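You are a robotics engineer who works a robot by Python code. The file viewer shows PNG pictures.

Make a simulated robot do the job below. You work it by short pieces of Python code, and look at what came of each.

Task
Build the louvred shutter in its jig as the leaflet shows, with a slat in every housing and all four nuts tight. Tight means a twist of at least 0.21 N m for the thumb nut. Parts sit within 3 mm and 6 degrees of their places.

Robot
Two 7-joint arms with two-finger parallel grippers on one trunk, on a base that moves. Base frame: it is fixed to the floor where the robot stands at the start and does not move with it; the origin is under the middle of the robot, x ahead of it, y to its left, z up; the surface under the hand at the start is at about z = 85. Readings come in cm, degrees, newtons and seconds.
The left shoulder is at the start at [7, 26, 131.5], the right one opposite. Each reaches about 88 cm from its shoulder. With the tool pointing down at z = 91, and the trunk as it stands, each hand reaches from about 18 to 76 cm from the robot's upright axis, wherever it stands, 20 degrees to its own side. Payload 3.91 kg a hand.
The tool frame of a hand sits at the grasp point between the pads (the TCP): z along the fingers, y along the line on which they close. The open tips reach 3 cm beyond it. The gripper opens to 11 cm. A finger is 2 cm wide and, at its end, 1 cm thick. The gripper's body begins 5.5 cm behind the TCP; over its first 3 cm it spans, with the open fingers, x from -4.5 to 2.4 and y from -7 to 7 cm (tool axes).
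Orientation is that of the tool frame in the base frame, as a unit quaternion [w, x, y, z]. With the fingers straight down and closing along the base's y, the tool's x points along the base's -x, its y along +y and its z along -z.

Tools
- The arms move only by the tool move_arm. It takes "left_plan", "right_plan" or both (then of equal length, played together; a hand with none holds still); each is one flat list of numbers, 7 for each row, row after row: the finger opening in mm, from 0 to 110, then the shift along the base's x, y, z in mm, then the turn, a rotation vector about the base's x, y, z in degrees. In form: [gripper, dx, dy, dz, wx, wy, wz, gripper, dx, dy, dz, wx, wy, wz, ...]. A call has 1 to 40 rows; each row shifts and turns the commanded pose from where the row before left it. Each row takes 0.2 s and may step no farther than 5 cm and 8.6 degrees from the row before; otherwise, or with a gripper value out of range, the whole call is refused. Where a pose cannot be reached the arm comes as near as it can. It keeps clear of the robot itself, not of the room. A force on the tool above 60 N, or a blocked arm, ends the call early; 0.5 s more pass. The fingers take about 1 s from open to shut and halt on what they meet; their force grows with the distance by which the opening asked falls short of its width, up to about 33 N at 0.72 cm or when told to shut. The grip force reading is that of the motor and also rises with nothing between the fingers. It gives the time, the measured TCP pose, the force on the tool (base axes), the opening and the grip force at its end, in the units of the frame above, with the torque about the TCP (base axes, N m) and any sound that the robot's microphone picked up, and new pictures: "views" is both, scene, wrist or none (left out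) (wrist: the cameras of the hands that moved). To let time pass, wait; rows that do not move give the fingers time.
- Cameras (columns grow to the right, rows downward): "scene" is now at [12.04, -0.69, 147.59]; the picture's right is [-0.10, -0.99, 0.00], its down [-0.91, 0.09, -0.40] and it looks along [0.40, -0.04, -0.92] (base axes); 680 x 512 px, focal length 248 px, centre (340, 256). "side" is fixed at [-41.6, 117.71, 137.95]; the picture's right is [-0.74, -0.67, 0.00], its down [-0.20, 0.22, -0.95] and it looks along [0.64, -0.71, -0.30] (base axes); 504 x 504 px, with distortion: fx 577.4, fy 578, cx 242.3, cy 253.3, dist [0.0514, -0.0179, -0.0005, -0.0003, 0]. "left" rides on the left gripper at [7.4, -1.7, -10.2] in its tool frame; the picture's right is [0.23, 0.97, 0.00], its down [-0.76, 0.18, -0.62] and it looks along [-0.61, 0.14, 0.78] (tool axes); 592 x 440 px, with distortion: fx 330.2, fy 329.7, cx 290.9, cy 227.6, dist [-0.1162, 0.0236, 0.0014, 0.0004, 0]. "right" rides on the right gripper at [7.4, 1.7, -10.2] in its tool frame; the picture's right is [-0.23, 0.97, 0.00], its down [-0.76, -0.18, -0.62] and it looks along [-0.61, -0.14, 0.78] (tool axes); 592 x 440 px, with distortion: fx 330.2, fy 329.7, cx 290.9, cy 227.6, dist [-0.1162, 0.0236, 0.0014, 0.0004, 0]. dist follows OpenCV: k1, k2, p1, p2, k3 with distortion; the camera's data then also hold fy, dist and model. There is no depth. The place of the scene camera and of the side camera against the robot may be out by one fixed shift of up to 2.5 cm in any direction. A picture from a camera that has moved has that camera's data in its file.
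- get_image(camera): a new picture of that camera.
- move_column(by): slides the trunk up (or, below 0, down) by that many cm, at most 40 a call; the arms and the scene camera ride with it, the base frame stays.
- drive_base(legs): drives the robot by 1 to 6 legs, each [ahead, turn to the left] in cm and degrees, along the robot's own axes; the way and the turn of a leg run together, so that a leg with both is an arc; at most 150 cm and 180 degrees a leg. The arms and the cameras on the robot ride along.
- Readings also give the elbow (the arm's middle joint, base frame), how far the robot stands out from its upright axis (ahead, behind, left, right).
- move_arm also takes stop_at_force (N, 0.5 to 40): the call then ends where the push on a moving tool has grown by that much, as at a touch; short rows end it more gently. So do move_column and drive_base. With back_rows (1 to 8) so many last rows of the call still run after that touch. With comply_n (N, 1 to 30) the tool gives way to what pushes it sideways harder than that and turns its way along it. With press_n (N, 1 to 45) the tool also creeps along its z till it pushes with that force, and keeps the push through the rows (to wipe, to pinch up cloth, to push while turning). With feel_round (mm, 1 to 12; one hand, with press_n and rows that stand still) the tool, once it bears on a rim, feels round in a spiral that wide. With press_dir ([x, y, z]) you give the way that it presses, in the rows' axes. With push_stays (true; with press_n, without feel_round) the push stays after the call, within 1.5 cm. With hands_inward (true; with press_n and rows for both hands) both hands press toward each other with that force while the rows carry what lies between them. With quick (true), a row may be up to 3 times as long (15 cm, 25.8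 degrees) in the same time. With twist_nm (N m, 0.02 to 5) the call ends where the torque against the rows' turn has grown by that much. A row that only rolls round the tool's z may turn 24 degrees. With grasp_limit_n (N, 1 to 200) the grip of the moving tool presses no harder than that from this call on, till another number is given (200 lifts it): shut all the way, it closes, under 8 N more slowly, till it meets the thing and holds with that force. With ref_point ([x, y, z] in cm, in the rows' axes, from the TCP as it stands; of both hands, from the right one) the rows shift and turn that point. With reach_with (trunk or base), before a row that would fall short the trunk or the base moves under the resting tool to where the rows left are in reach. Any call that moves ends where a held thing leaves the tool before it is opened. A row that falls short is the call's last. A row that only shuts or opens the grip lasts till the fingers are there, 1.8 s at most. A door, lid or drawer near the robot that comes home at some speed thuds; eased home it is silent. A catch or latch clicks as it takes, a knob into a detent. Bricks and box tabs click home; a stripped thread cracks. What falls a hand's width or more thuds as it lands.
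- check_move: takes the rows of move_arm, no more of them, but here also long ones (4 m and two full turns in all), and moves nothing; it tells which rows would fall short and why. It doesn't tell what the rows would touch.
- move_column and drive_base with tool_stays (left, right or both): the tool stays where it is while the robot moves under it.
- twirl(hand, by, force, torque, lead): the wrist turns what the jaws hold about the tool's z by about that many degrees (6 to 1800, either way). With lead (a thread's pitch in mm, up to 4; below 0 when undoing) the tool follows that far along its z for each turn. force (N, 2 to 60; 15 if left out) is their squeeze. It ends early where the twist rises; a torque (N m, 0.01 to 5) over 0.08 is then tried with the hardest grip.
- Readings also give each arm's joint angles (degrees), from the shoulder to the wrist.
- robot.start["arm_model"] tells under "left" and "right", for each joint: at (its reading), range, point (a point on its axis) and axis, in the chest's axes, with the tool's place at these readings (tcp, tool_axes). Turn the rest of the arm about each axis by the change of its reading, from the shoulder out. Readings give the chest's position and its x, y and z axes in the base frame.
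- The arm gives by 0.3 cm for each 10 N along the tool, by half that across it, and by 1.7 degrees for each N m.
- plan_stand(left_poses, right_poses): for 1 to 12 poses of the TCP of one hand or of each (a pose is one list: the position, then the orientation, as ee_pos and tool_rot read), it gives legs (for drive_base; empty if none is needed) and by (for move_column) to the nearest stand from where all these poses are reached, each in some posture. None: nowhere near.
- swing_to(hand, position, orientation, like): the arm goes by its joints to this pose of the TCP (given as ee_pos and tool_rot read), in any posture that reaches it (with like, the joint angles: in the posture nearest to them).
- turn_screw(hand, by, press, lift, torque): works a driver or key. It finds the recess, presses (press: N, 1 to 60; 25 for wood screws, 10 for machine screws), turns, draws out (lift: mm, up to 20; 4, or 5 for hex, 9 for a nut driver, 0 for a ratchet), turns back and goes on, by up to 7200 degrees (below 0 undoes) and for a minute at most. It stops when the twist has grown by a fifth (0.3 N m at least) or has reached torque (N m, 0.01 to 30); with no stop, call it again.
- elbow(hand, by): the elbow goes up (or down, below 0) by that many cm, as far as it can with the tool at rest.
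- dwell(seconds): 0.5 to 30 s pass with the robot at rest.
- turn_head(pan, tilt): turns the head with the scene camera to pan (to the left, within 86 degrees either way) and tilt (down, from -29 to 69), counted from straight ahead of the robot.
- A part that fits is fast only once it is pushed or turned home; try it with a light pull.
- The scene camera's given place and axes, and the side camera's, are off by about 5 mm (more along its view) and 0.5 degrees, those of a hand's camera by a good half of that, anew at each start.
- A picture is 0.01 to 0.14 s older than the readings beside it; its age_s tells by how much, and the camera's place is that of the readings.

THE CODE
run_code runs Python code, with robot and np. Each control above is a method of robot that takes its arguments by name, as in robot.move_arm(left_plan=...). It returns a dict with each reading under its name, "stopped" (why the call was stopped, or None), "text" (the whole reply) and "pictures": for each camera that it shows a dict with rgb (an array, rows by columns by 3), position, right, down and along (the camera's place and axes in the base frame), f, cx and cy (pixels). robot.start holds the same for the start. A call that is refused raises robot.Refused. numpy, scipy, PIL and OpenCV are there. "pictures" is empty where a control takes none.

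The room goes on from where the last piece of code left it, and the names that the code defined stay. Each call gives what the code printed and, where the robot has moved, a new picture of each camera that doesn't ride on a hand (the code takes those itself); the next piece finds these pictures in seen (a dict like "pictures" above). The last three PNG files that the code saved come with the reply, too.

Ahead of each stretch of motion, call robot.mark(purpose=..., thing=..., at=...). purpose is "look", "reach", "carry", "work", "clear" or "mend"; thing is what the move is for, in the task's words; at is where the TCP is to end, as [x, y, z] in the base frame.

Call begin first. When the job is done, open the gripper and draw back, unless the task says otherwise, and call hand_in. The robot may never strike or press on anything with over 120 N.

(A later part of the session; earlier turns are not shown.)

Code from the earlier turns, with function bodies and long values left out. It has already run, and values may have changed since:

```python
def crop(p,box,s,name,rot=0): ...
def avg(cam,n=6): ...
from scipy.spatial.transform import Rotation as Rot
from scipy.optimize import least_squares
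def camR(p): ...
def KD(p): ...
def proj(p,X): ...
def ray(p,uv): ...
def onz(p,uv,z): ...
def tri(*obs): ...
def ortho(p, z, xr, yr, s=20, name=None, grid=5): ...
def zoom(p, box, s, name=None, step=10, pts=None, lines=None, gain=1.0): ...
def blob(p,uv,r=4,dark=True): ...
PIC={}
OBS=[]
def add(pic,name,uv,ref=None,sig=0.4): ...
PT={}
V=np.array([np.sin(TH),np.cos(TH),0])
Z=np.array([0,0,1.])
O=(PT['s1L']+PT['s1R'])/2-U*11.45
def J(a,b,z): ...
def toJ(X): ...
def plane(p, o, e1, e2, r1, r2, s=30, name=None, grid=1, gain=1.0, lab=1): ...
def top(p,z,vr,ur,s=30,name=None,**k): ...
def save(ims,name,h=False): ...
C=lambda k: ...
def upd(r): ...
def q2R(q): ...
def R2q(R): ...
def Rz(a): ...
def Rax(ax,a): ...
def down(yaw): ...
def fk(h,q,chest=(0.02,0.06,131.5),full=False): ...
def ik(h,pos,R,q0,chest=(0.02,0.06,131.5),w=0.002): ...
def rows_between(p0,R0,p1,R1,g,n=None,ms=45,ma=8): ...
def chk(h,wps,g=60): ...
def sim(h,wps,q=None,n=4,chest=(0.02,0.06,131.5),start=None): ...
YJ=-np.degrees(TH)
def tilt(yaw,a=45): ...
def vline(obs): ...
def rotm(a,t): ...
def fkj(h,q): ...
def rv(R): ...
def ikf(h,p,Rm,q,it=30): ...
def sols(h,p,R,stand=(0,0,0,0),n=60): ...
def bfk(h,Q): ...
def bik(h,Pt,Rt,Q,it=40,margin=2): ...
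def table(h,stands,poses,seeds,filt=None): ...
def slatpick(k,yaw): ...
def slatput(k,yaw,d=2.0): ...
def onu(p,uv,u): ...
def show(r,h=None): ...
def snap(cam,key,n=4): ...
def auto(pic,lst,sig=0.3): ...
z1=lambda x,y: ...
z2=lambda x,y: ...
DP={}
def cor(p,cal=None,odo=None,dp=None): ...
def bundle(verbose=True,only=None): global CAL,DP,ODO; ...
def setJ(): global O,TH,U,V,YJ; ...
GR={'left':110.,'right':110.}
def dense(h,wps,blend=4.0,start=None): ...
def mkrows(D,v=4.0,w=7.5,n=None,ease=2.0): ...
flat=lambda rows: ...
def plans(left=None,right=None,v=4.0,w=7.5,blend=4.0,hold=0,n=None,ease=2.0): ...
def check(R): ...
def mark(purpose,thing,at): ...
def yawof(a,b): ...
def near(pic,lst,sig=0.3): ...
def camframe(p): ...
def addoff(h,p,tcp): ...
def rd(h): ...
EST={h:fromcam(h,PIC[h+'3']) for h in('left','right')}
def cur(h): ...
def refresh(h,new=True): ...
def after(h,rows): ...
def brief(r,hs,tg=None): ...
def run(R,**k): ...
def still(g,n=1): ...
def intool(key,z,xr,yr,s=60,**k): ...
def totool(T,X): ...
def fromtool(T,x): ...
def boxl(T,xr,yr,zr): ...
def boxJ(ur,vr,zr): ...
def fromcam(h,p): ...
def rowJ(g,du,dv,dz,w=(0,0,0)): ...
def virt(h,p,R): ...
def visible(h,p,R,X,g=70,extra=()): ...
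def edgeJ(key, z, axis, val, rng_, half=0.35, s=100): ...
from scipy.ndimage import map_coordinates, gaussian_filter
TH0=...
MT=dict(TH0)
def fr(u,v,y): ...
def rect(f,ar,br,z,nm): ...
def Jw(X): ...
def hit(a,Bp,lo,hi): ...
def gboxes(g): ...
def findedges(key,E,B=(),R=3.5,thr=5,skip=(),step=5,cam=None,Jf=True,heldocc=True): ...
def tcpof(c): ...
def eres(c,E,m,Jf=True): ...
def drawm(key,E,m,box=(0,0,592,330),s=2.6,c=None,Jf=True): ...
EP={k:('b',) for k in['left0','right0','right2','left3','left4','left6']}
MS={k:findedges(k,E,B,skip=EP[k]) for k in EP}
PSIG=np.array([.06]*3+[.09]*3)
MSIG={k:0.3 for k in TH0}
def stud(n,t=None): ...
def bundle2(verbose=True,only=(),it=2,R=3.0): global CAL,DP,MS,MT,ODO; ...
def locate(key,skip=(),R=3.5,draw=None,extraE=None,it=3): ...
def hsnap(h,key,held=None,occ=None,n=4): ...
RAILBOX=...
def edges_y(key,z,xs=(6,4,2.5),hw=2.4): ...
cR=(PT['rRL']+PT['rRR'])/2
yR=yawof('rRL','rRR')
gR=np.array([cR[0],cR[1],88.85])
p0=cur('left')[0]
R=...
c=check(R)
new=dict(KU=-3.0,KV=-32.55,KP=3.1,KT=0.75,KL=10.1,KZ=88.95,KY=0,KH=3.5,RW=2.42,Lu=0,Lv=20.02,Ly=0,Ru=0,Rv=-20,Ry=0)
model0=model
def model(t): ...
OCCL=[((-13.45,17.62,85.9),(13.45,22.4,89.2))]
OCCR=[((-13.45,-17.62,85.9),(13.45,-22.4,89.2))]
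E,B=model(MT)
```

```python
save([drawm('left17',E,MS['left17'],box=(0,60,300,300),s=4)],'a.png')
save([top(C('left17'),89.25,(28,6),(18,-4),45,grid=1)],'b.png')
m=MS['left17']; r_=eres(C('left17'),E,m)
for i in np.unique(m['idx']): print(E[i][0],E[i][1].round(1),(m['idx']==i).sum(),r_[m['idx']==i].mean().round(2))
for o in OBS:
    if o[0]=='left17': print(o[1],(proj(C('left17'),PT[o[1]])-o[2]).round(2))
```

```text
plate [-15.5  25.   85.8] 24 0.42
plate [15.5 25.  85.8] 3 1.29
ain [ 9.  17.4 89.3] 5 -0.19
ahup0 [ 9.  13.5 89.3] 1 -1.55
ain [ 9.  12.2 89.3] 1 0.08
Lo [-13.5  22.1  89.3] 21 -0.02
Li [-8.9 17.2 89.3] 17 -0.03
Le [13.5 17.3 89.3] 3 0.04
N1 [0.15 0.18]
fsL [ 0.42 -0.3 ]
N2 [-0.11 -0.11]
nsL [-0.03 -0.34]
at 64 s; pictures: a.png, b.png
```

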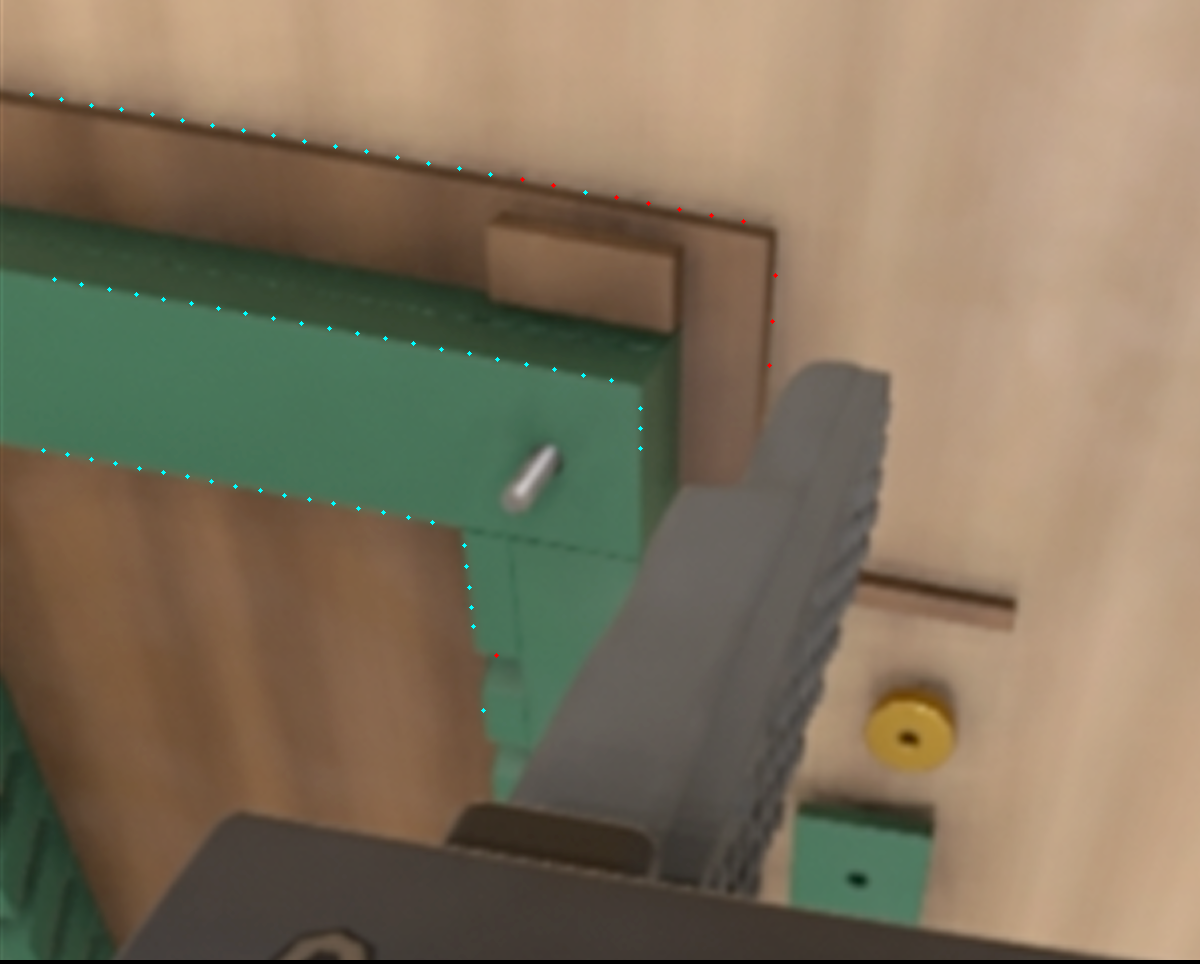

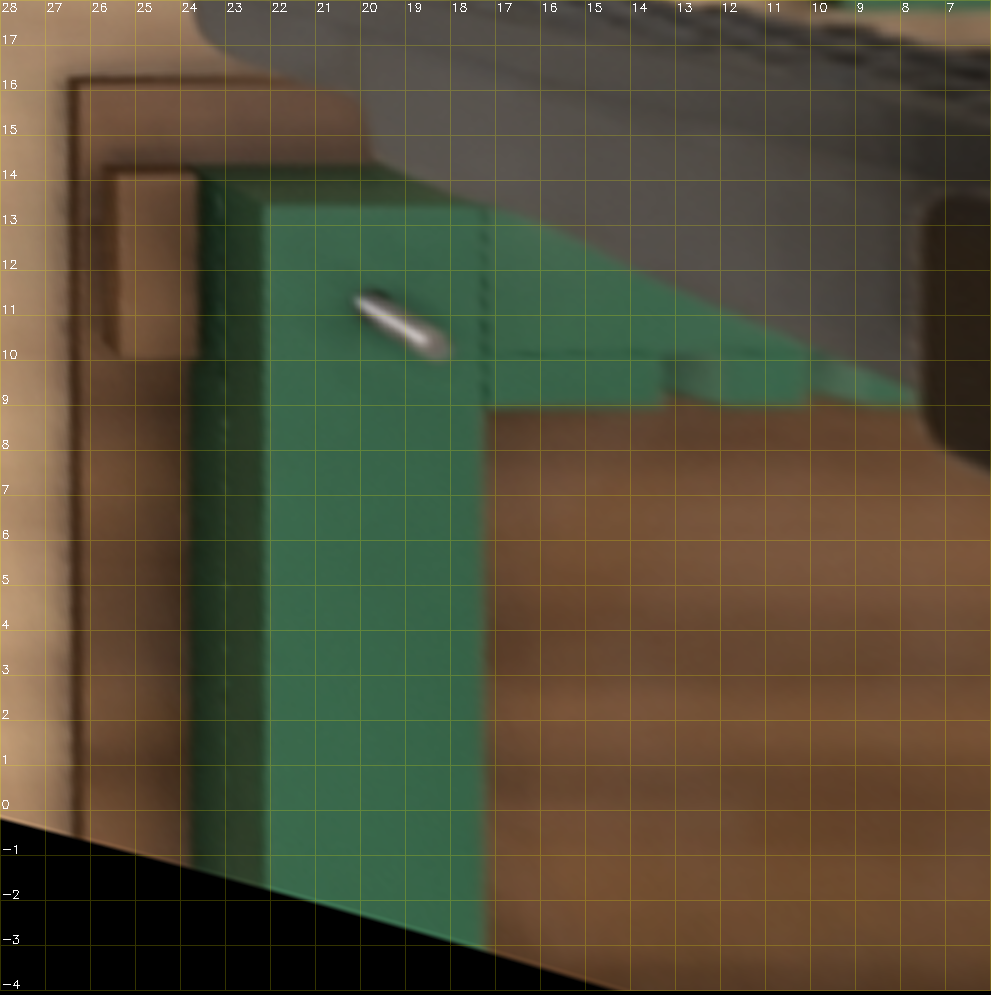

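```python
TH0['ZT']=MT['ZT']=85.0; MSIG['ZT']=0.2
model1=model
def model(t):
    E,B=model1(t); f=fr(t['ju'],t['jv'],t['jy'])
    return E+rect(f,(-t['PU'],t['PU']),(-t['PV'],t['PV']),t['ZT'],'pbot'),B
findedges0=findedges
def findedges(key,E,B=(),**k):
    c=toJ((k.get('cam') or C(key))['position']); E2=[]
    for nm,a,b in E:
        if nm in('plate','pbot'):
            m=(a+b)/2; ax=0 if abs(m[0])>abs(m[1]) else 1; out=c[ax]*np.sign(m[ax])>abs(m[ax])
            if out==(nm=='plate'): nm='#'
        E2.append((nm,a,b))
    k['skip']=tuple(k.get('skip',()))+('#',)
    return findedges0(key,E2,B,**k)
MT['Lv']=20.0; DP['left17']=np.zeros(6)
bundle2(only=['rRL','rRR','N1','N2','fsL','fsR'],it=3,R=3.5)
T17=tcpof(C('right17')); print(toJ(T17[0]),totool(T17,PT['rRL']),totool(T17,PT['rRR']))
```

```text
cost 103.2 n 2294 odo [-0.12 -0.03  0.04]
scene [ 1.74 -1.    0.17  0.03  0.12 -0.07] [0.19 0.22 0.14 0.17 0.13 0.1 ]
side [ 0.3  -0.78  1.98 -0.18  0.04  0.2 ] [0.23 0.28 0.18 0.11 0.09 0.09]
left [ 0.01 -0.35 -0.07  0.34 -0.25  0.09] [0.04 0.07 0.08 0.06 0.06 0.06]
right [ 0.17  0.    0.01 -0.09  0.34  0.28] [0.06 0.09 0.09 0.08 0.08 0.07]
sceneB [ 1.81 -1.14  0.13 -0.07  0.08 -0.12] [0.18 0.26 0.12 0.19 0.12 0.07]
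{'left0': [0.0, 0.01, 0.01, -0.01, -0.01, 0.03], 'left10': [-0.05, -0.05, -0.14, 0.01, -0.0, 0.01], 'left11': [-0.06, -0.01, 0.07, -0.03, 0.02, -0.01], 'left12': [0.01, -0.01, 0.02, -0.01, -0.01, -0.02], 'left13': [0.03, 0.05, 0.0, 0.08, -0.1, -0.05], 'left14': [0.01, 0.09, -0.05, 0.03, 0.01, -0.03], 'left17': [0.01, 0.03, 0.0, -0.0, -0.02, 0.01], 'left2': [0.01, 0.01, 0.01, -0.01, -0.01, 0.01], 'left3': [0.03, -0.01, -0.05, 0.0, -0.07, 0.03], 'left4': [-0.04, -0.01, 0.04, 0.0, 0.02, 0.0], 'right0': [-0.0, -0.01, -0.02, -0.06, -0.01, -0.04], 'right17': [0.14, -0.01, 0.02, -0.0, -0.0, -0.0], 'right2': [-0.0, 0.01, 0.05, 0.04, -0.01, 0.05], 'right3': [-0.06, -0.0, -0.04, -0.02, -0.05, -0.01], 'scene0': [0.0, -0.0, 0.0, -0.0, -0.0, 0.0], 'scene2': [-0.0, -0.0, -0.0, 0.01, 0.01, -0.01], 'scene3': [0.0, -0.0, 0.0, -0.01, -0.01, 0.02]}
ZJ=85.80(0.11) PU=15.50(0.03) PV=25.03(0.03) ju=0.02(0.04) jv=-0.05(0.03) jy=0.04(0.06) W=4.48(0.01) H=3.44(0.05) LH=1.70(0.05) SH=17.45(0.02) SL=22.50(0.02) HD=1.19(0.01) PI=3.20(0.00) V0=13.54(0.02) OP=1.34(0.01) ST=5.54(0.06) au=11.23(0.03) av=-0.04(0.03) ay=0.01(0.05) bu=-11.24(0.04) bv=-0.00(0.04) by=-0.13(0.08) BH=1.00(0.30) KU=-2.97(0.05) KV=-32.52(0.04) KP=3.10(0.00) KT=0.77(0.01) KL=10.06(0.02) KZ=88.91(0.11) KY=-0.04(0.06) KH=3.50(0.20) RW=2.44(0.02) Lu=0.02(0.04) Lv=19.92(0.04) Ly=-0.10(0.21) Ru=0.00(0.08) Rv=-20.00(0.10) Ry=0.00(0.30) ZT=85.07(0.11)
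{'left0': (123, 0.24), 'right0': (565, 0.09), 'right2': (531, 0.09), 'left3': (70, 0.13), 'left4': (10, 0.05), 'left10': (158, 0.1), 'left11': (28, 0.06), 'left12': (35, 0.1), 'right3': (366, 0.09), 'right17': (68, 0.1), 'left17': (73, 0.05), 'left13': (52, 0.12), 'left14': (29, 0.13)}
N1 [40.24 29.41 86.31] [0.05 0.04 0.11] 7 []
N2 [20.55 10.42 86.3 ] [0.04 0.04 0.11] 6 []
fsL [35.26 23.47 85.74] [0.04 0.04 0.11] 8 []
fsR [ 37.57 -16.45  85.74] [0.06 0.04 0.11] 6 []
rRL [ 14.75 -43.9   88.29] [0.07 0.06 0.11] 5 []
rRR [ 14.06 -66.39  88.29] [0.08 0.06 0.11] 7 []
[ 14.5140298  -55.30677431  88.90772913] [11.41304622 -0.11032789  0.61231775] [-11.08695312  -0.11785468   0.61731178]
at 64 s; pictures: none, as the robot has not moved
```

```python
SKIP=('R','ash','bsh','alap','aend','blap','bend')
r=run({'right':[rowJ(56,-0.1,0,0)]+still(0,1)})
hsnap('right','right18',RAILBOX); T18=locate('right18',skip=('L','R'))
ha,hb=totool(T18,PT['rRL']),totool(T18,PT['rRR']); Ey=edges_y('right18',(ha[2]+hb[2])/2); print(ha,hb,Ey.round(3))
HR=np.array([(ha[0]+hb[0])/2,Ey.mean(),(ha[2]+hb[2])/2])
sR=(stud('s1R')+stud('s3R'))/2; dR=stud('s1R')-stud('s3R'); RpR=down(np.degrees(np.arctan2(dR[1],dR[0]))+180)
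seatR=np.array([sR[0],sR[1],MT['ZJ']+MT['H']])-RpR.apply(HR); print(HR,toJ(seatR),np.degrees(np.arctan2(dR[1],dR[0]))-YJ)
EST['right']=T18; p0=T18[0]
R=plans(right=[(p0+[0,0,8.5],None,0),(J(6,-42,98.5),down(YJ-122)),(seatR+[0,0,9.2],RpR),(seatR+[0,0,6.3],RpR)],v=3,blend=[3.5,8,2.5])
c=check(R)
if 'every row' in c['text']:
    mark('carry','right rail',seatR)
    r=run(R)
    hsnap('right','right19',RAILBOX,OCCL); T=locate('right19',skip=('R',),draw='a.png'); snap('scene','scene19',5)
    print(edges_y('right19',HR[2]).round(3))
```

```text
right J [ 14.42 -55.3   88.84] yaw -91.79 err [ 0.14  0.   -0.05] [ 0.04  0.11 -0.07] rd [-0.05  0.01  0.17] 
  F_J [-0.4 -0.6  0.5] T_J [-0.04 -0.04 -0.03] w 4.88 32.7 q [73.0, 42.1, -125.9, 59.5, -41.9, 10.2, -162.9] el [27.88, -22.45, 131.91]
  t 65.3 chest z 142.49 []
right18 edges 78 med 0.09 dp [-0.04 -0.15  0.06  0.03 -0.02  0.01] sd [0.02 0.01 0.03 0.09 0.08 0.08] TCP J [ 14.38 -55.46  88.9 ]
[11.56451332  0.00517475  0.61821476] [-10.93547341   0.01811508   0.59626621] [[ 2.304  2.302  2.285]
 [-2.582 -2.586 -2.588]]
[ 0.31451996 -0.14405982  0.60724049] [ -0.3407382  -20.16611784  89.8422031 ] -0.10650530410694659
19 rows: every row is in reach
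right J [ -0.47 -19.91  96.09] yaw 179.86 err [-0.13  0.25 -0.05] [ 0.2   0.13 -0.03] rd [ 0.23  0.04 -0.09] 
  F_J [-0.1 -0.  -1.2] T_J [0.02 0.01 0.01] w 4.88 33.1 q [71.6, 22.5, -117.2, 124.0, -69.8, -32.8, -1.1] el [36.24, -12.49, 129.87]
  t 69.9 chest z 142.66 []
right19 edges 175 med 0.1 dp [ 0.05 -0.23 -0.04 -0.03 -0.1   0.21] sd [0.02 0.02 0.01 0.04 0.08 0.05] TCP J [ -0.4  -20.14  96.05]
[[ 2.27   2.279  2.272]
 [-2.572 -2.579 -2.584]]
at 70 s; pictures: scene, side, a.png
```

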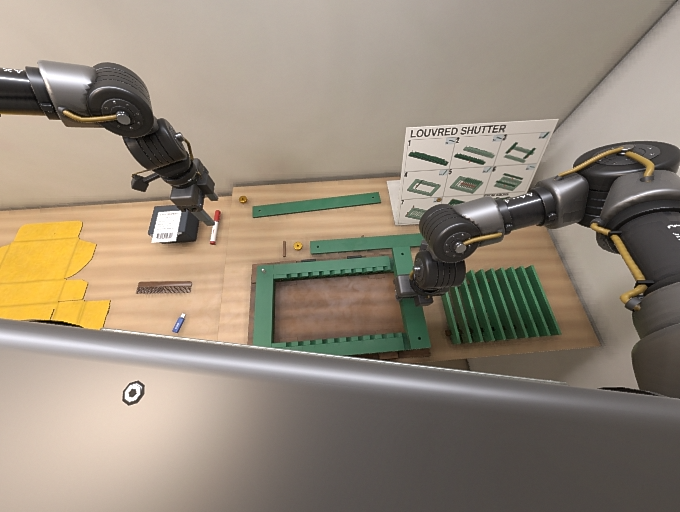

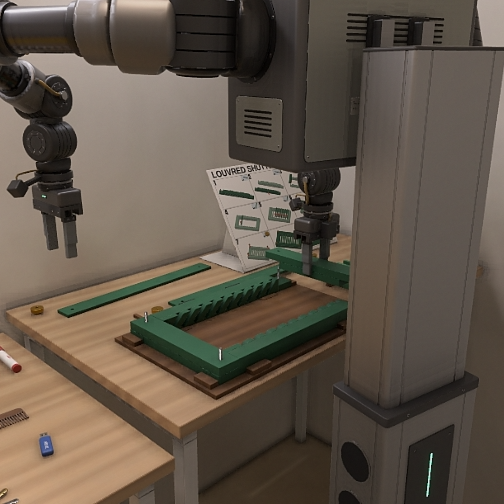

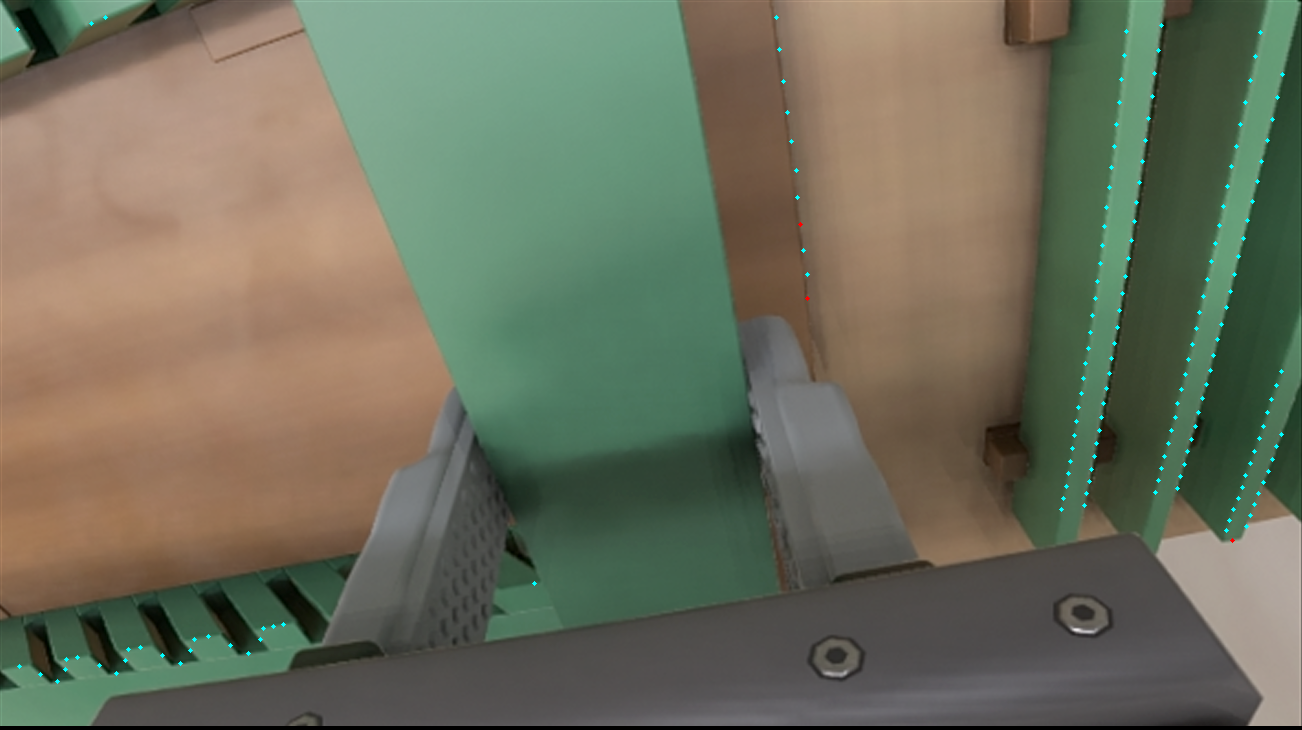

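```python
def slocate(key,names,skip=(),occ=None):
    PIC[key]['key']=key; DP[key]=np.zeros(6); PIC[key]['occ']=occ or []
    for n in names: add(key,n,blob(PIC[key],proj(C(key),PT[n]),2,not n.startswith('s')),None,0.3)
    E,B=model(MT); pts=[o for o in OBS if o[0]==key]
    for rep in range(2):
        m=findedges(key,E,B,skip=skip,thr=4,R=1.5,step=3); wt=1/(0.35*np.sqrt(1+np.bincount(m['idx'])[m['idx']]/3))
        def f(x):
            c=cor(PIC[key],dp={key:x}); return np.concatenate([eres(c,E,m)*wt,x/PSIG]+[(proj(c,PT[o[1]])-o[2])/o[3] for o in pts])
        DP[key]=least_squares(f,DP[key],loss='cauchy',f_scale=1.5,x_scale=PSIG).x
    print(key,len(m['t']),np.median(abs(eres(C(key),E,m))).round(2),DP[key].round(2))
    for o in pts: OBS[:]=[q for q in OBS if q is not o]
slocate('scene19',['fsL','fsR','nsL','N2','s1L'],skip=('R','ash','bsh','alap','aend','blap','bend'),occ=OCCL)
HA=[fromtool(T,HR+[s*11.25,0,0]) for s in(1,-1)]
for X in HA:
    u=proj(C('scene19'),X); b=blob(PIC['scene19'],u,3); print(u.round(2),b,toJ(X).round(2),toJ(onz(C('scene19'),b,X[2])).round(2))
L=boxl(T,(HR[0]-13.48,HR[0]+13.48),(HR[1]-2.44,HR[1]+2.44),(HR[2],HR[2]+0.001))
save([zoom(C('scene19'),(385,235,445,360),8,None,10,lines=L,pts=HA),zoom(C('scene19'),(385,235,445,360),8,None,10)],'a.png',h=True)
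print(toJ(stud('s1R')),toJ(stud('s3R')))
```

```text
scene19 624 0.14 [ 0.06  0.04 -0.04 -0.01 -0.03  0.05]
[402.24 253.84] (np.float64(401.94), np.float64(253.53)) [ 11.16 -19.98  95.43] [ 11.26 -19.92  95.43]
[418.79 338.35] (np.float64(419.02), np.float64(337.95)) [-11.34 -20.01  95.45] [-11.25 -20.09  95.45]
[ 11.23020345 -20.04356666  91.33361575] [-11.28210545 -20.00171919  91.33361575]
at 70 s; pictures: a.png
```

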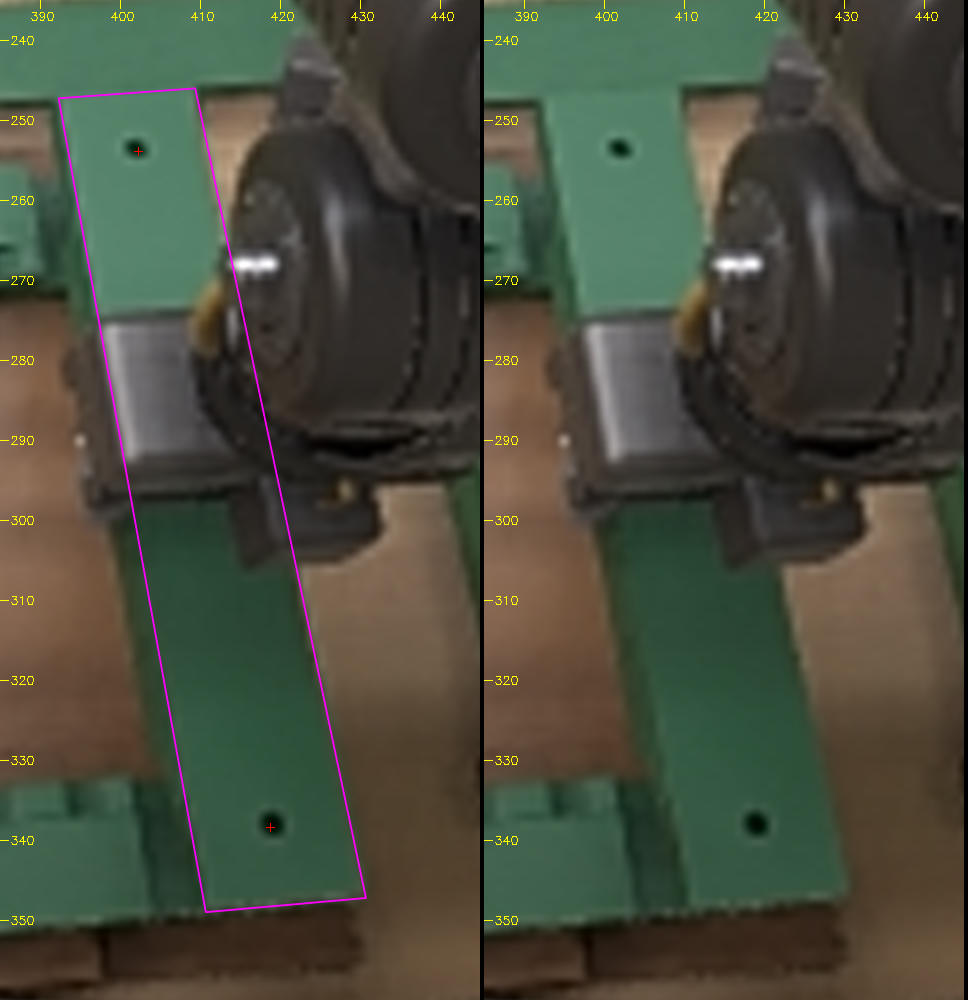

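```python
rows=[rowJ(0,0.01,-0.01,-0.5,(-0.1,0,-0.15))]*2+[rowJ(0,0,0,-0.5)]*2+[rowJ(0,0,0,-0.3)]*3+[rowJ(0,0,0,-0.45)]*8
r=run({'right':rows},stop_at_force=4)
```

```text
right J [ -0.23 -20.04  89.94] yaw 179.81 err [ 0.22 -0.11  0.35] [ 0.26 -0.01  0.25] rd [ 0.12  0.1  -0.08] 
  F_J [-0.2 -0.6 -1.9] T_J [-0.02  0.04  0.1 ] w 4.88 33.4 q [63.9, 23.4, -117.8, 112.9, -62.4, -36.2, -14.3] el [34.33, -12.59, 125.3]
  t 73.7 chest z 142.65 ["stopped in row 15 (right hand): the force on the tool changed by as much as was asked; the commanded pose now lies on the row's line, as far along as the tool got"]
at 74 s; pictures: scene, side
```

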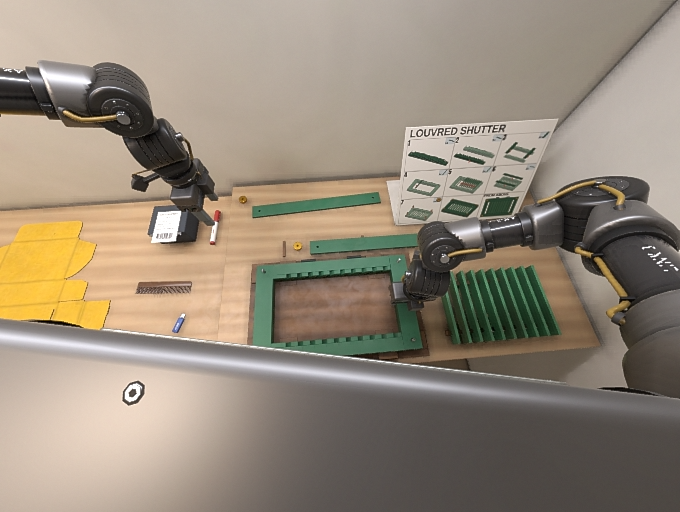

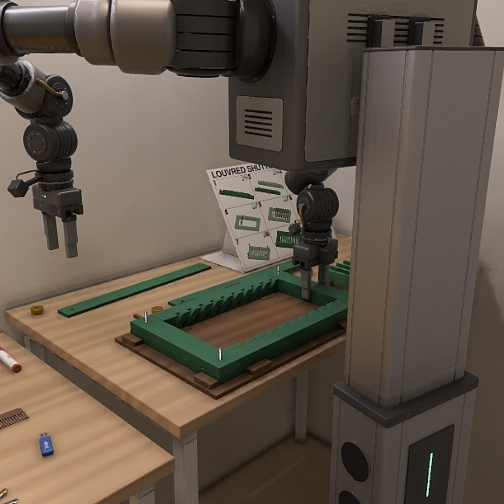

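```python
hsnap('right','right20',RAILBOX,OCCL); T20=locate('right20',skip=('R',))
uin=MT['bu']+MT['W']/2
save([plane(C('left10'),J(uin,0,0),V,Z,(18,-1),(90,85),80,grid=.5,lab=2,gain=2.2),plane(C('left14'),J(uin,0,0),V,Z,(18,-1),(90,85),80,grid=.5,lab=2,gain=2.2),plane(C('right19'),J(uin,0,0),V,Z,(1,-18),(90,85),80,grid=.5,lab=2,gain=1.6)],'a.png')
```

```text
right20 edges 30 med 0.38 dp [ 0.    0.16  0.28  0.   -0.03 -0.03] sd [0.06 0.02 0.03 0.09 0.09 0.09] TCP J [ -0.23 -19.88  90.22]
at 74 s; pictures: a.png
```

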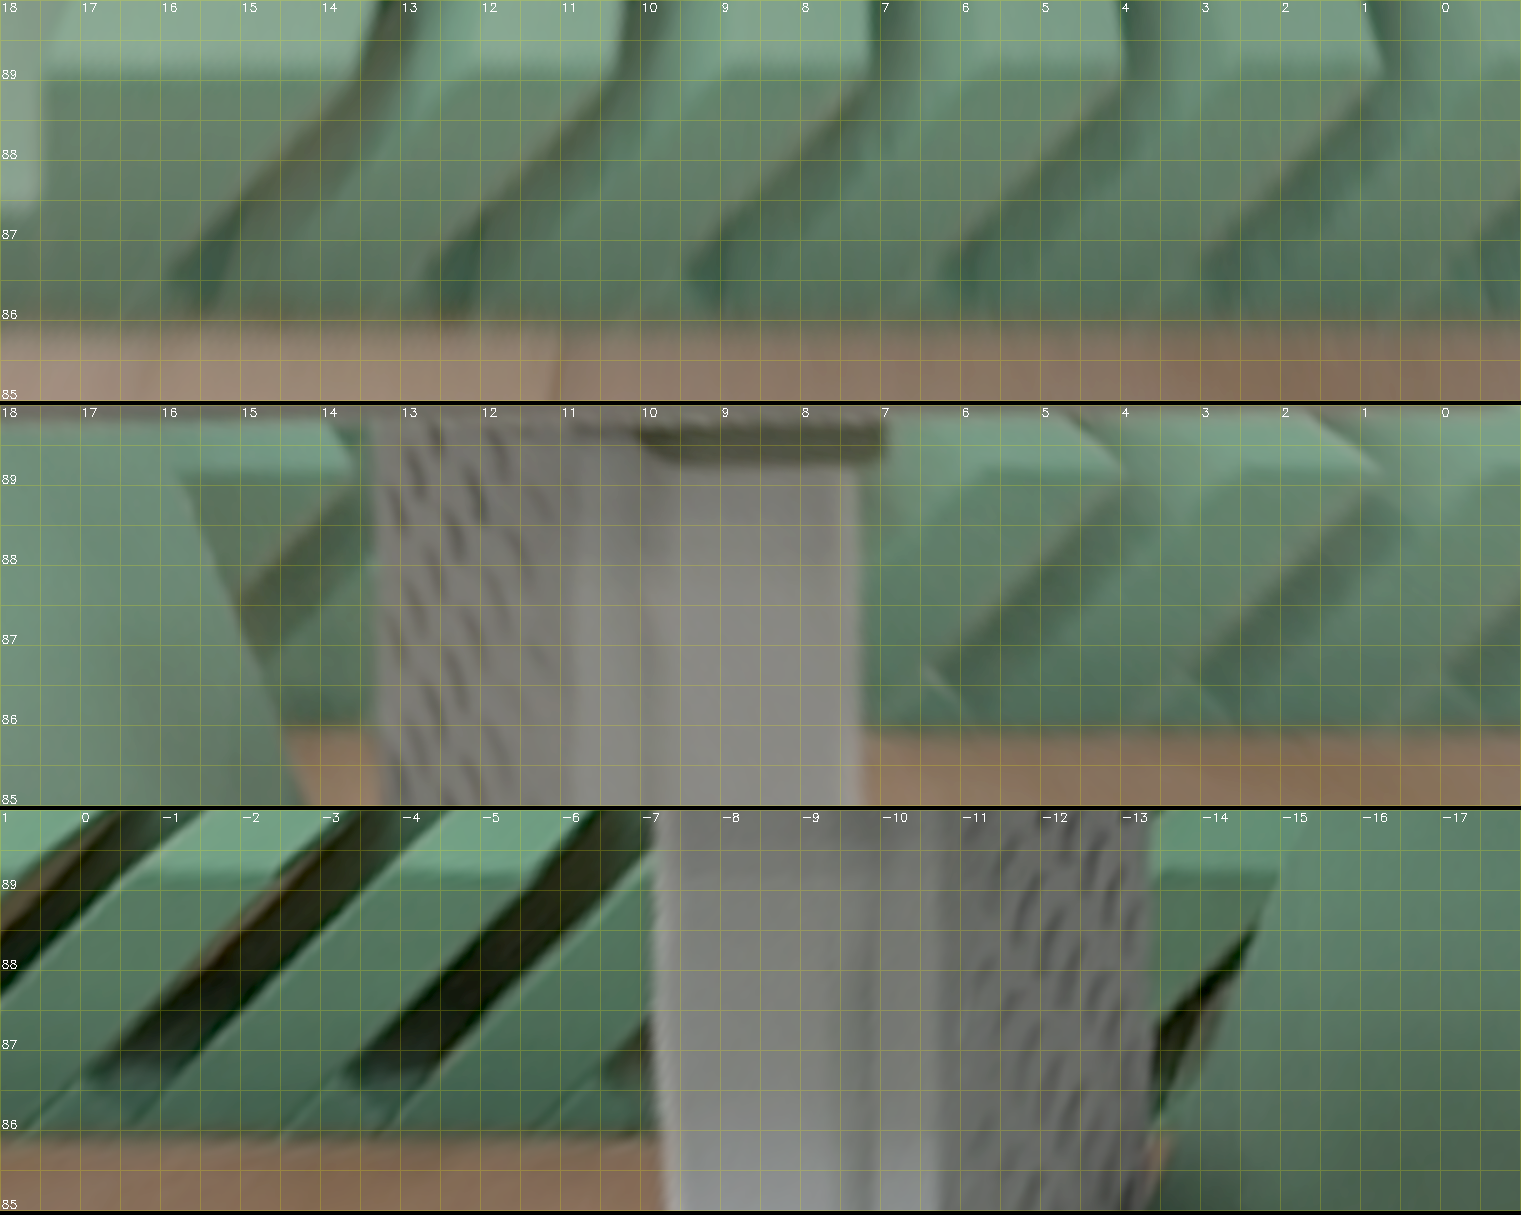

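```python
YC=-0.145; OFFX=4.6; OVL=1.8
def rackpose(k,ovl=None,offx=None):
    f=fr(MT['KU'],MT['KV'],MT['KY']); c=Jw(f(0,-k*MT['KP'],MT['KZ'])); R=down(YJ+180+MT['KY'])
    return c-R.apply([-(OFFX if offx is None else offx),YC,3-(ovl or OVL)]),R
def slotframe(k):
    v=MT['V0']-MT['OP']/2-k*MT['PI']; zt=MT['ZJ']+MT['H']
    a=Jw(fr(MT['au'],MT['av'],MT['ay'])(-MT['W']/2+MT['HD'],v,zt)); b=Jw(fr(MT['bu'],MT['bv'],MT['by'])(MT['W']/2-MT['HD'],v,zt))
    eu=(a-b)/np.linalg.norm(a-b); ev=np.cross(Z,eu); d=(ev-Z)/2**.5
    return (a+b)/2,eu,d,(ev+Z)/2**.5
def inspose(k,dl,HS_,n=0,du=0):
    c,eu,d,nn=slotframe(k); Rs=Rot.from_matrix(np.array([eu,-nn,d]).T); R=Rs*HS_[1].inv()
    return c+(dl-3.5)*d+n*nn+du*eu-R.apply(HS_[0]),R
OCC=OCCL+OCCR; SKIP=('ash','bsh','alap','aend','blap','bend')
g,Rg=rackpose(0); p0=cur('right')[0]; GR['right']=64
HS0=(np.array([-OFFX,YC,3-OVL]),Rot.identity())
print(toJ(g),toJ(inspose(0,-1.5,HS0)[0]),inspose(0,0,HS0)[1].as_matrix().round(2))
print(chk('right',[(g+[0,0,8],Rg),(g,Rg),(g+[0,0,8],Rg),inspose(0,-1.5,HS0),inspose(0,4.1,HS0)])['text'])
R=plans(right=[(p0+[0,0,5.5],None,64),(g+[0,0,5],Rg,20),(g,Rg,19)],v=3,blend=[2.5,2.5])
R['right']=still(64,1)+R['right']; print(np.round(R['right'],0))
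```

```text
[  1.62629081 -32.66551765  90.11414373] [ 4.59901866  8.3518222  93.51649417] [[ 1.   -0.05  0.05]
 [-0.07 -0.71  0.71]
 [-0.   -0.71 -0.71]]
every row is in reach
[[ 64.   0.   0.   0.   0.   0.   0.]
 [ 64.   0.   0.   7.   0.   0.   0.]
 [ 64.   0.   0.  20.   0.   0.   0.]
 [ 62.   1.  -9.  24.  -0.  -0.   0.]
 [ 52.   2. -26.   3.  -0.  -0.   0.]
 [ 43.   2. -27.  -1.  -0.  -0.   0.]
 [ 34.   2. -27.  -1.  -0.  -0.   0.]
 [ 24.   2. -26.  -3.  -0.  -0.   0.]
 [ 20.   1. -13. -22.  -0.  -0.   0.]
 [ 19.   0.  -0. -20.  -0.  -0.   0.]
 [ 19.   0.   0.  -7.   0.   0.   0.]]
at 74 s; pictures: scene, side
```

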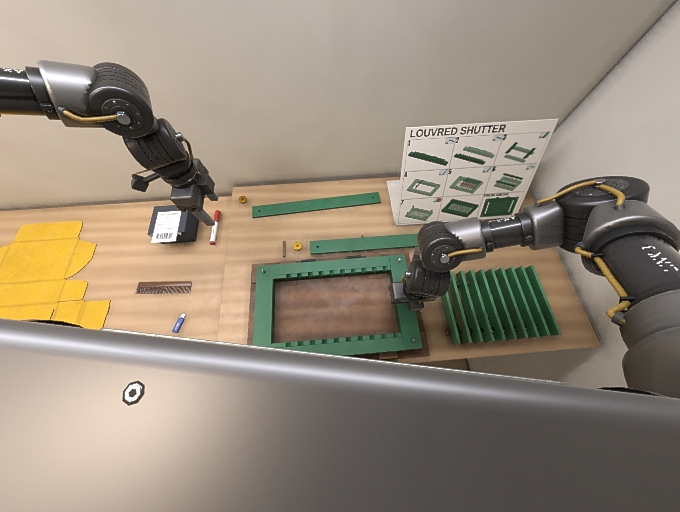

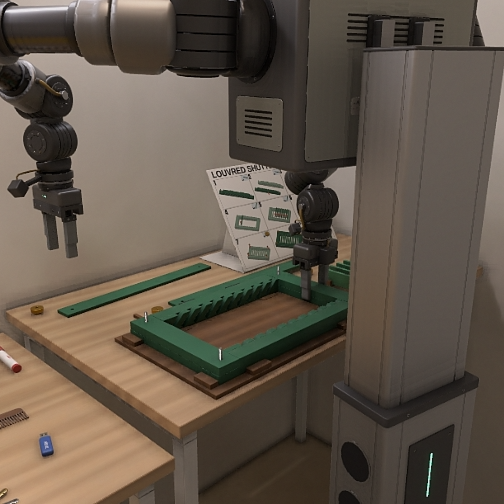

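```python
def mkrows(D,v=4.0,w=7.5,n=None,ease=2.0):
    vv=np.array([d[3] if len(d)>3 and d[3] else v for d in D],float)
    dl=np.array([np.linalg.norm(b[0]-a[0]) for a,b in zip(D,D[1:])]); acc=1.3
    for i in range(len(vv)-2,-1,-1): vv[i]=min(vv[i],np.sqrt(vv[i+1]**2+2*acc*dl[i]))
    for i in range(1,len(vv)): vv[i]=min(vv[i],np.sqrt(vv[i-1]**2+2*acc*dl[i-1]))
    ds=[max(l/x,np.degrees((b[1]*a[1].inv()).magnitude())/w,1e-6) for a,b,l,x in zip(D,D[1:],dl,vv[1:])]
    s=np.r_[0,np.cumsum(ds)]; n0=int(np.ceil(s[-1]+min(ease,s[-1])-1e-3)); n=max(n or 0,n0,1)
    sp=np.minimum(1,np.minimum(np.arange(n)+0.5,n-np.arange(n)-0.5)/ease) if ease else np.ones(n)
    tt=np.r_[0,np.cumsum(sp)]/sp.sum()*s[-1]; K=[]
    for t in tt:
        x=np.interp(t,s,np.arange(len(s))); i=min(int(x),len(D)-2); f=x-i; a,b=D[i],D[i+1]
        K.append((a[0]+(b[0]-a[0])*f,Rot.from_rotvec((b[1]*a[1].inv()).as_rotvec()*f)*a[1],a[2]+(b[2]-a[2])*f))
    return [[float(np.clip(b[2],0,110)),*((b[0]-a[0])*10),*np.degrees((b[1]*a[1].inv()).as_rotvec())] for a,b in zip(K,K[1:])]
dense0=dense
def dense(h,wps,blend=4.0,start=None):
    D=dense0(h,wps,blend,start); return [d+((lambda w:w[3] if len(w)>3 else None)(wps[max(0,(i-1)//80)]),) for i,d in enumerate(D)]
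R=plans(right=[(p0+[0,0,5.8],None,64),((p0+g)/2+[0,0,5.8],Rg,19),(g+[0,0,5.5],Rg,19),(g+[0,0,3],Rg,19,1.6),(g,Rg,19,1.2)],v=3,blend=[2.2,2,2.2,1])
R['right']=still(64,1)+R['right']; print(np.round(R['right'],0)[:,:4].tolist())
mark('reach','slat 1 (after letting go of the right rail)',g)
r=run(R)
hsnap('right','r_s0a',None,OCC); T=locate('r_s0a',skip=SKIP,draw='a.png'); print(toJ(T[0]-g+O).round(2),np.degrees((T[1]*Rg.inv()).as_rotvec()).round(2))
```

```text
[[64.0, 0.0, 0.0, 0.0], [64.0, 0.0, 0.0, 7.0], [64.0, 0.0, 0.0, 21.0], [63.0, 1.0, -6.0, 26.0], [41.0, 2.0, -26.0, 5.0], [22.0, 2.0, -27.0, 0.0], [19.0, 2.0, -27.0, -1.0], [19.0, 2.0, -25.0, -1.0], [19.0, 1.0, -14.0, -7.0], [19.0, 0.0, -1.0, -14.0], [19.0, 0.0, 0.0, -11.0], [19.0, 0.0, 0.0, -11.0], [19.0, 0.0, 0.0, -8.0], [19.0, 0.0, 0.0, -3.0]]
right J [  1.57 -32.62  89.97] yaw 179.88 err [-0.06  0.04 -0.14] [-0.21  0.11 -0.08] rd [0.12 0.04 0.08] 
  F_J [-0.5 -0.5  0.1] T_J [0.04 0.   0.04] w 1.85 0.0 q [66.3, 42.8, -116.5, 110.0, -53.8, -30.0, -39.2] el [26.68, -22.23, 129.18]
  t 77.2 chest z 142.26 []
r_s0a edges 188 med 0.23 dp [ 0.07 -0.17  0.04  0.04 -0.09 -0.05] sd [0.01 0.   0.01 0.04 0.08 0.06] TCP J [  1.65 -32.79  90.01]
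[ 0.02 -0.12 -0.1 ] [-0.17  0.02 -0.13]
at 77 s; pictures: scene, side, a.png
```

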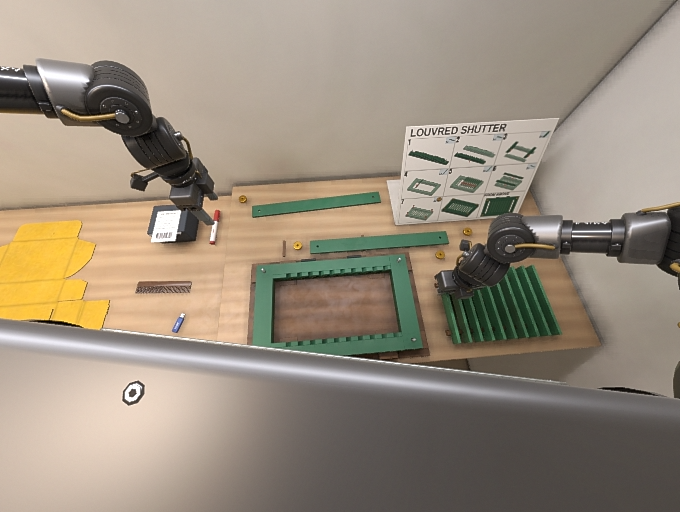

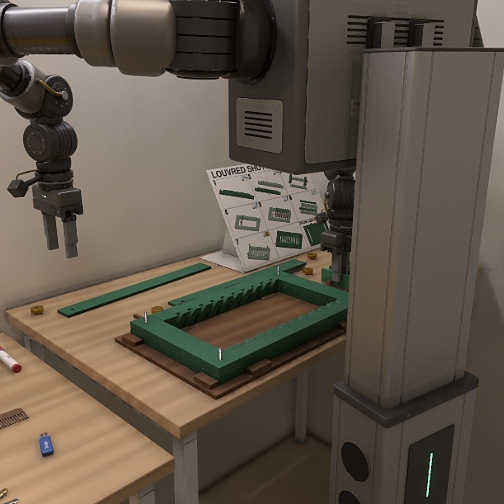

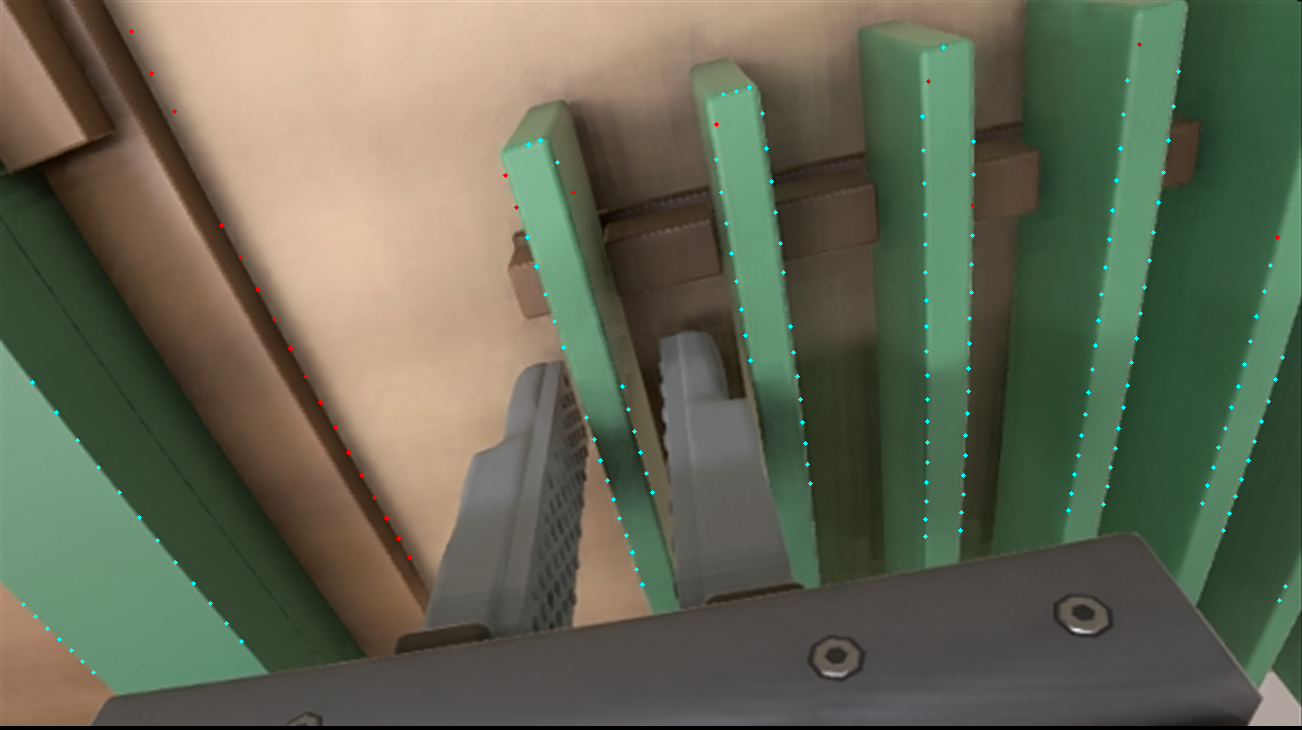

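```python
EP['right19']=('R',); EP['r_s0a']=SKIP
bundle2(only=[],it=2,R=3.0)
def held_edges(key,zs,yc,hw=0.385,xs=(4.6,3.8,3,2.2),xe=5.5):
    p,R=tcpof(C(key)); M=R.as_matrix(); o=p+M[:,2]*zs; c=C(key)
    def pk(im,half):
        g=np.linalg.norm(np.gradient(gaussian_filter(im,(1.5,0)),axis=0),axis=1); t=np.linspace(-half,half,len(g)); g2=g*np.exp(-.5*(t/(half*.8))**2)
        i=g2.argmax(); w=np.clip(g-0.5*g[i],0,None); w[abs(t-t[i])>0.07]=0; return (w@t)/w.sum(),g[i]
    Y=np.array([[yc+s*hw+pk(plane(c,o,M[:,0],M[:,1],(x-.3,x+.3),(yc+s*hw-.16,yc+s*hw+.16),100,grid=0).astype(float).mean(1),.16)[0] for x in xs] for s in(1,-1)])
    ym=Y.mean(); e,mg=pk(plane(c,o,M[:,1],M[:,0],(ym-.2,ym+.2),(xe-.3,xe+.3),100,grid=0).astype(float).mean(1),.3)
    return Y,xe+e,mg
def tview(key,zs,xr=(7,-1),yr=(2,-2),s=100,gain=1.2):
    p,R=tcpof(C(key)); M=R.as_matrix(); return plane(C(key),p+M[:,2]*zs,M[:,0],M[:,1],xr,yr,s,grid=.5,lab=2,gain=gain)
for k in['right18','right19']: print(edges_y(k,HR[2]).mean(0).round(3))
YC=float(edges_y('right19',HR[2]).mean())
T=tcpof(C('r_s0a')); g,Rg=rackpose(0); print('YC',YC,toJ(T[0]-g+O).round(2),np.degrees((T[1]*Rg.inv()).as_rotvec()).round(2))
```

```text
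cost 135.5 n 2681 odo [-0.09 -0.02  0.06]
scene [ 1.69 -0.96  0.17  0.01  0.14 -0.04] [0.19 0.22 0.14 0.17 0.13 0.1 ]
side [ 0.22 -0.76  1.99 -0.17  0.07  0.21] [0.23 0.28 0.18 0.11 0.09 0.09]
left [-0.01 -0.37 -0.06  0.34 -0.25  0.11] [0.04 0.07 0.08 0.06 0.06 0.05]
right [ 0.24 -0.03 -0.03 -0.03  0.33  0.3 ] [0.04 0.07 0.08 0.06 0.06 0.06]
sceneB [ 1.76 -1.13  0.15 -0.08  0.1  -0.1 ] [0.18 0.26 0.12 0.19 0.12 0.07]
{'left0': [-0.01, 0.04, 0.01, 0.0, -0.0, 0.02], 'left10': [-0.07, -0.02, -0.13, 0.02, -0.01, 0.02], 'left11': [-0.06, -0.02, 0.1, -0.0, 0.0, -0.02], 'left12': [0.02, 0.04, 0.05, -0.02, -0.01, -0.03], 'left13': [0.03, 0.05, -0.0, 0.09, -0.08, -0.05], 'left14': [0.0, 0.09, -0.06, 0.02, 0.02, -0.03], 'left17': [0.02, 0.03, 0.0, -0.0, -0.03, 0.02], 'left2': [0.01, 0.02, 0.01, 0.0, -0.02, 0.01], 'left3': [0.03, 0.0, -0.05, -0.0, -0.06, 0.03], 'left4': [-0.05, -0.01, 0.02, 0.01, 0.02, 0.01], 'r_s0a': [0.01, -0.04, 0.02, -0.05, -0.02, -0.11], 'right0': [0.01, -0.03, -0.02, -0.1, -0.01, -0.06], 'right17': [0.04, 0.02, 0.04, -0.0, 0.02, 0.0], 'right19': [0.01, -0.09, -0.04, -0.06, -0.04, 0.24], 'right2': [0.02, -0.03, 0.03, -0.01, -0.04, 0.04], 'right3': [-0.17, 0.0, -0.03, -0.02, -0.03, 0.0], 'scene0': [0.0, -0.0, 0.0, -0.0, 0.0, -0.0], 'scene2': [-0.0, -0.0, -0.0, 0.01, 0.01, -0.01], 'scene3': [0.0, -0.0, 0.0, -0.01, -0.01, 0.02]}
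ZJ=85.81(0.11) PU=15.48(0.03) PV=25.00(0.02) ju=0.01(0.04) jv=-0.02(0.02) jy=0.01(0.05) W=4.47(0.01) H=3.41(0.04) LH=1.68(0.04) SH=17.45(0.02) SL=22.50(0.02) HD=1.19(0.01) PI=3.19(0.00) V0=13.54(0.02) OP=1.34(0.01) ST=5.51(0.05) au=11.22(0.02) av=-0.01(0.03) ay=-0.01(0.05) bu=-11.24(0.03) bv=0.04(0.03) by=-0.13(0.07) BH=1.00(0.30) KU=-3.01(0.04) KV=-32.46(0.03) KP=3.10(0.00) KT=0.76(0.00) KL=10.06(0.02) KZ=88.93(0.10) KY=-0.04(0.05) KH=3.50(0.20) RW=2.42(0.01) Lu=0.02(0.04) Lv=19.94(0.04) Ly=-0.05(0.20) Ru=-0.00(0.08) Rv=-20.01(0.04) Ry=-0.13(0.24) ZT=85.05(0.10)
{'left0': (123, 0.25), 'right0': (568, 0.09), 'right2': (531, 0.09), 'left3': (69, 0.13), 'left4': (11, 0.11), 'left10': (158, 0.1), 'left11': (29, 0.07), 'left12': (36, 0.09), 'right3': (366, 0.09), 'right17': (67, 0.1), 'left17': (73, 0.07), 'left13': (52, 0.11), 'left14': (29, 0.12), 'right19': (176, 0.09), 'r_s0a': (207, 0.18)}
[-0.06  -0.063 -0.074]
[-0.072 -0.071 -0.078]
YC -0.07355676189708604 [-0.02 -0.12 -0.14] [-0.26  0.09 -0.2 ]
at 77 s; pictures: none, as the robot has not moved
```

```python
def slatbox(HS_):
    c=HS_[0]; return [((c[0]-10.3,c[1]-.55,c[2]-.1),(c[0]+10.3,c[1]+.55,c[2]+3.7))]
def kskip(k): return tuple('k%d'%i for i in range(k+1))
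def inhand(key,zs,pitch,xe0=5.5):
    Y,xe,mg=held_edges(key,zs,YC,xe=xe0); xs=np.array((4.6,3.8,3,2.2)); ym=Y.mean(0); sl=np.polyfit(xs,ym,1)[0]
    print('  in hand: y',ym.round(3),'w',(Y[0]-Y[1]).round(2),'xe',round(xe,3),'mag',round(mg,2),'zs',round(zs,2),'pitch',round(pitch,2))
    xc=xe-MT['KL']; Rs=Rax([0,1,0],pitch)
    return np.array([xc,ym.mean(),zs-(xc-xe)*np.tan(np.radians(pitch))]),Rs
def grip_slat(k,T,g):
    e=toJ(g-T[0]+O)*0.65
    r=run({'right':[rowJ(14,0,e[1],e[2])]+still(0,1)})
    key=f'r_s{k}b'; hsnap('right',key,slatbox(HS0),OCC); T=locate(key,skip=SKIP+kskip(k))
    f=fr(MT['KU'],MT['KV'],MT['KY']); a=totool(T,Jw(f(MT['KL'],-k*MT['KP'],MT['KZ']))); b=totool(T,Jw(f(-MT['KL'],-k*MT['KP'],MT['KZ'])))
    pitch=-np.degrees(np.arctan2(a[2]-b[2],a[0]-b[0])); print('  model end',a.round(2))
    return T,inhand(key,a[2],pitch,a[0]),a,pitch
T,HS_,ea,pitch=grip_slat(0,T,g); print(HS_[0])
save([tview('r_s0b',ea[2])],'a.png')
```

```text
right J [  1.43 -32.36  90.12] yaw 179.89 err [-0.13  0.18  0.06] [ 0.16 -0.13  0.01] rd [ 0.2  -0.08 -0.05] 
  F_J [-0.9 -0.6  0.8] T_J [-0.02 -0.05  0.02] w 0.7 33.3 q [66.3, 42.7, -116.4, 110.3, -54.0, -30.2, -38.9] el [26.36, -22.17, 129.51]
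  t 77.9 chest z 142.26 []
r_s0b edges 164 med 0.29 dp [ 0.04 -0.18  0.16  0.59  0.14 -0.03] sd [0.01 0.01 0.01 0.08 0.12 0.07] TCP J [  1.49 -32.54  90.28]
  model end [ 5.57 -0.07  1.34]
  in hand: y [-0.119 -0.122 -0.121 -0.124] w [0.72 0.72 0.72 0.73] xe 5.504 mag 8.29 zs 1.34 pitch 0.16
[-4.55650288 -0.12122437  1.36460628]
at 78 s; pictures: scene, side, a.png
```

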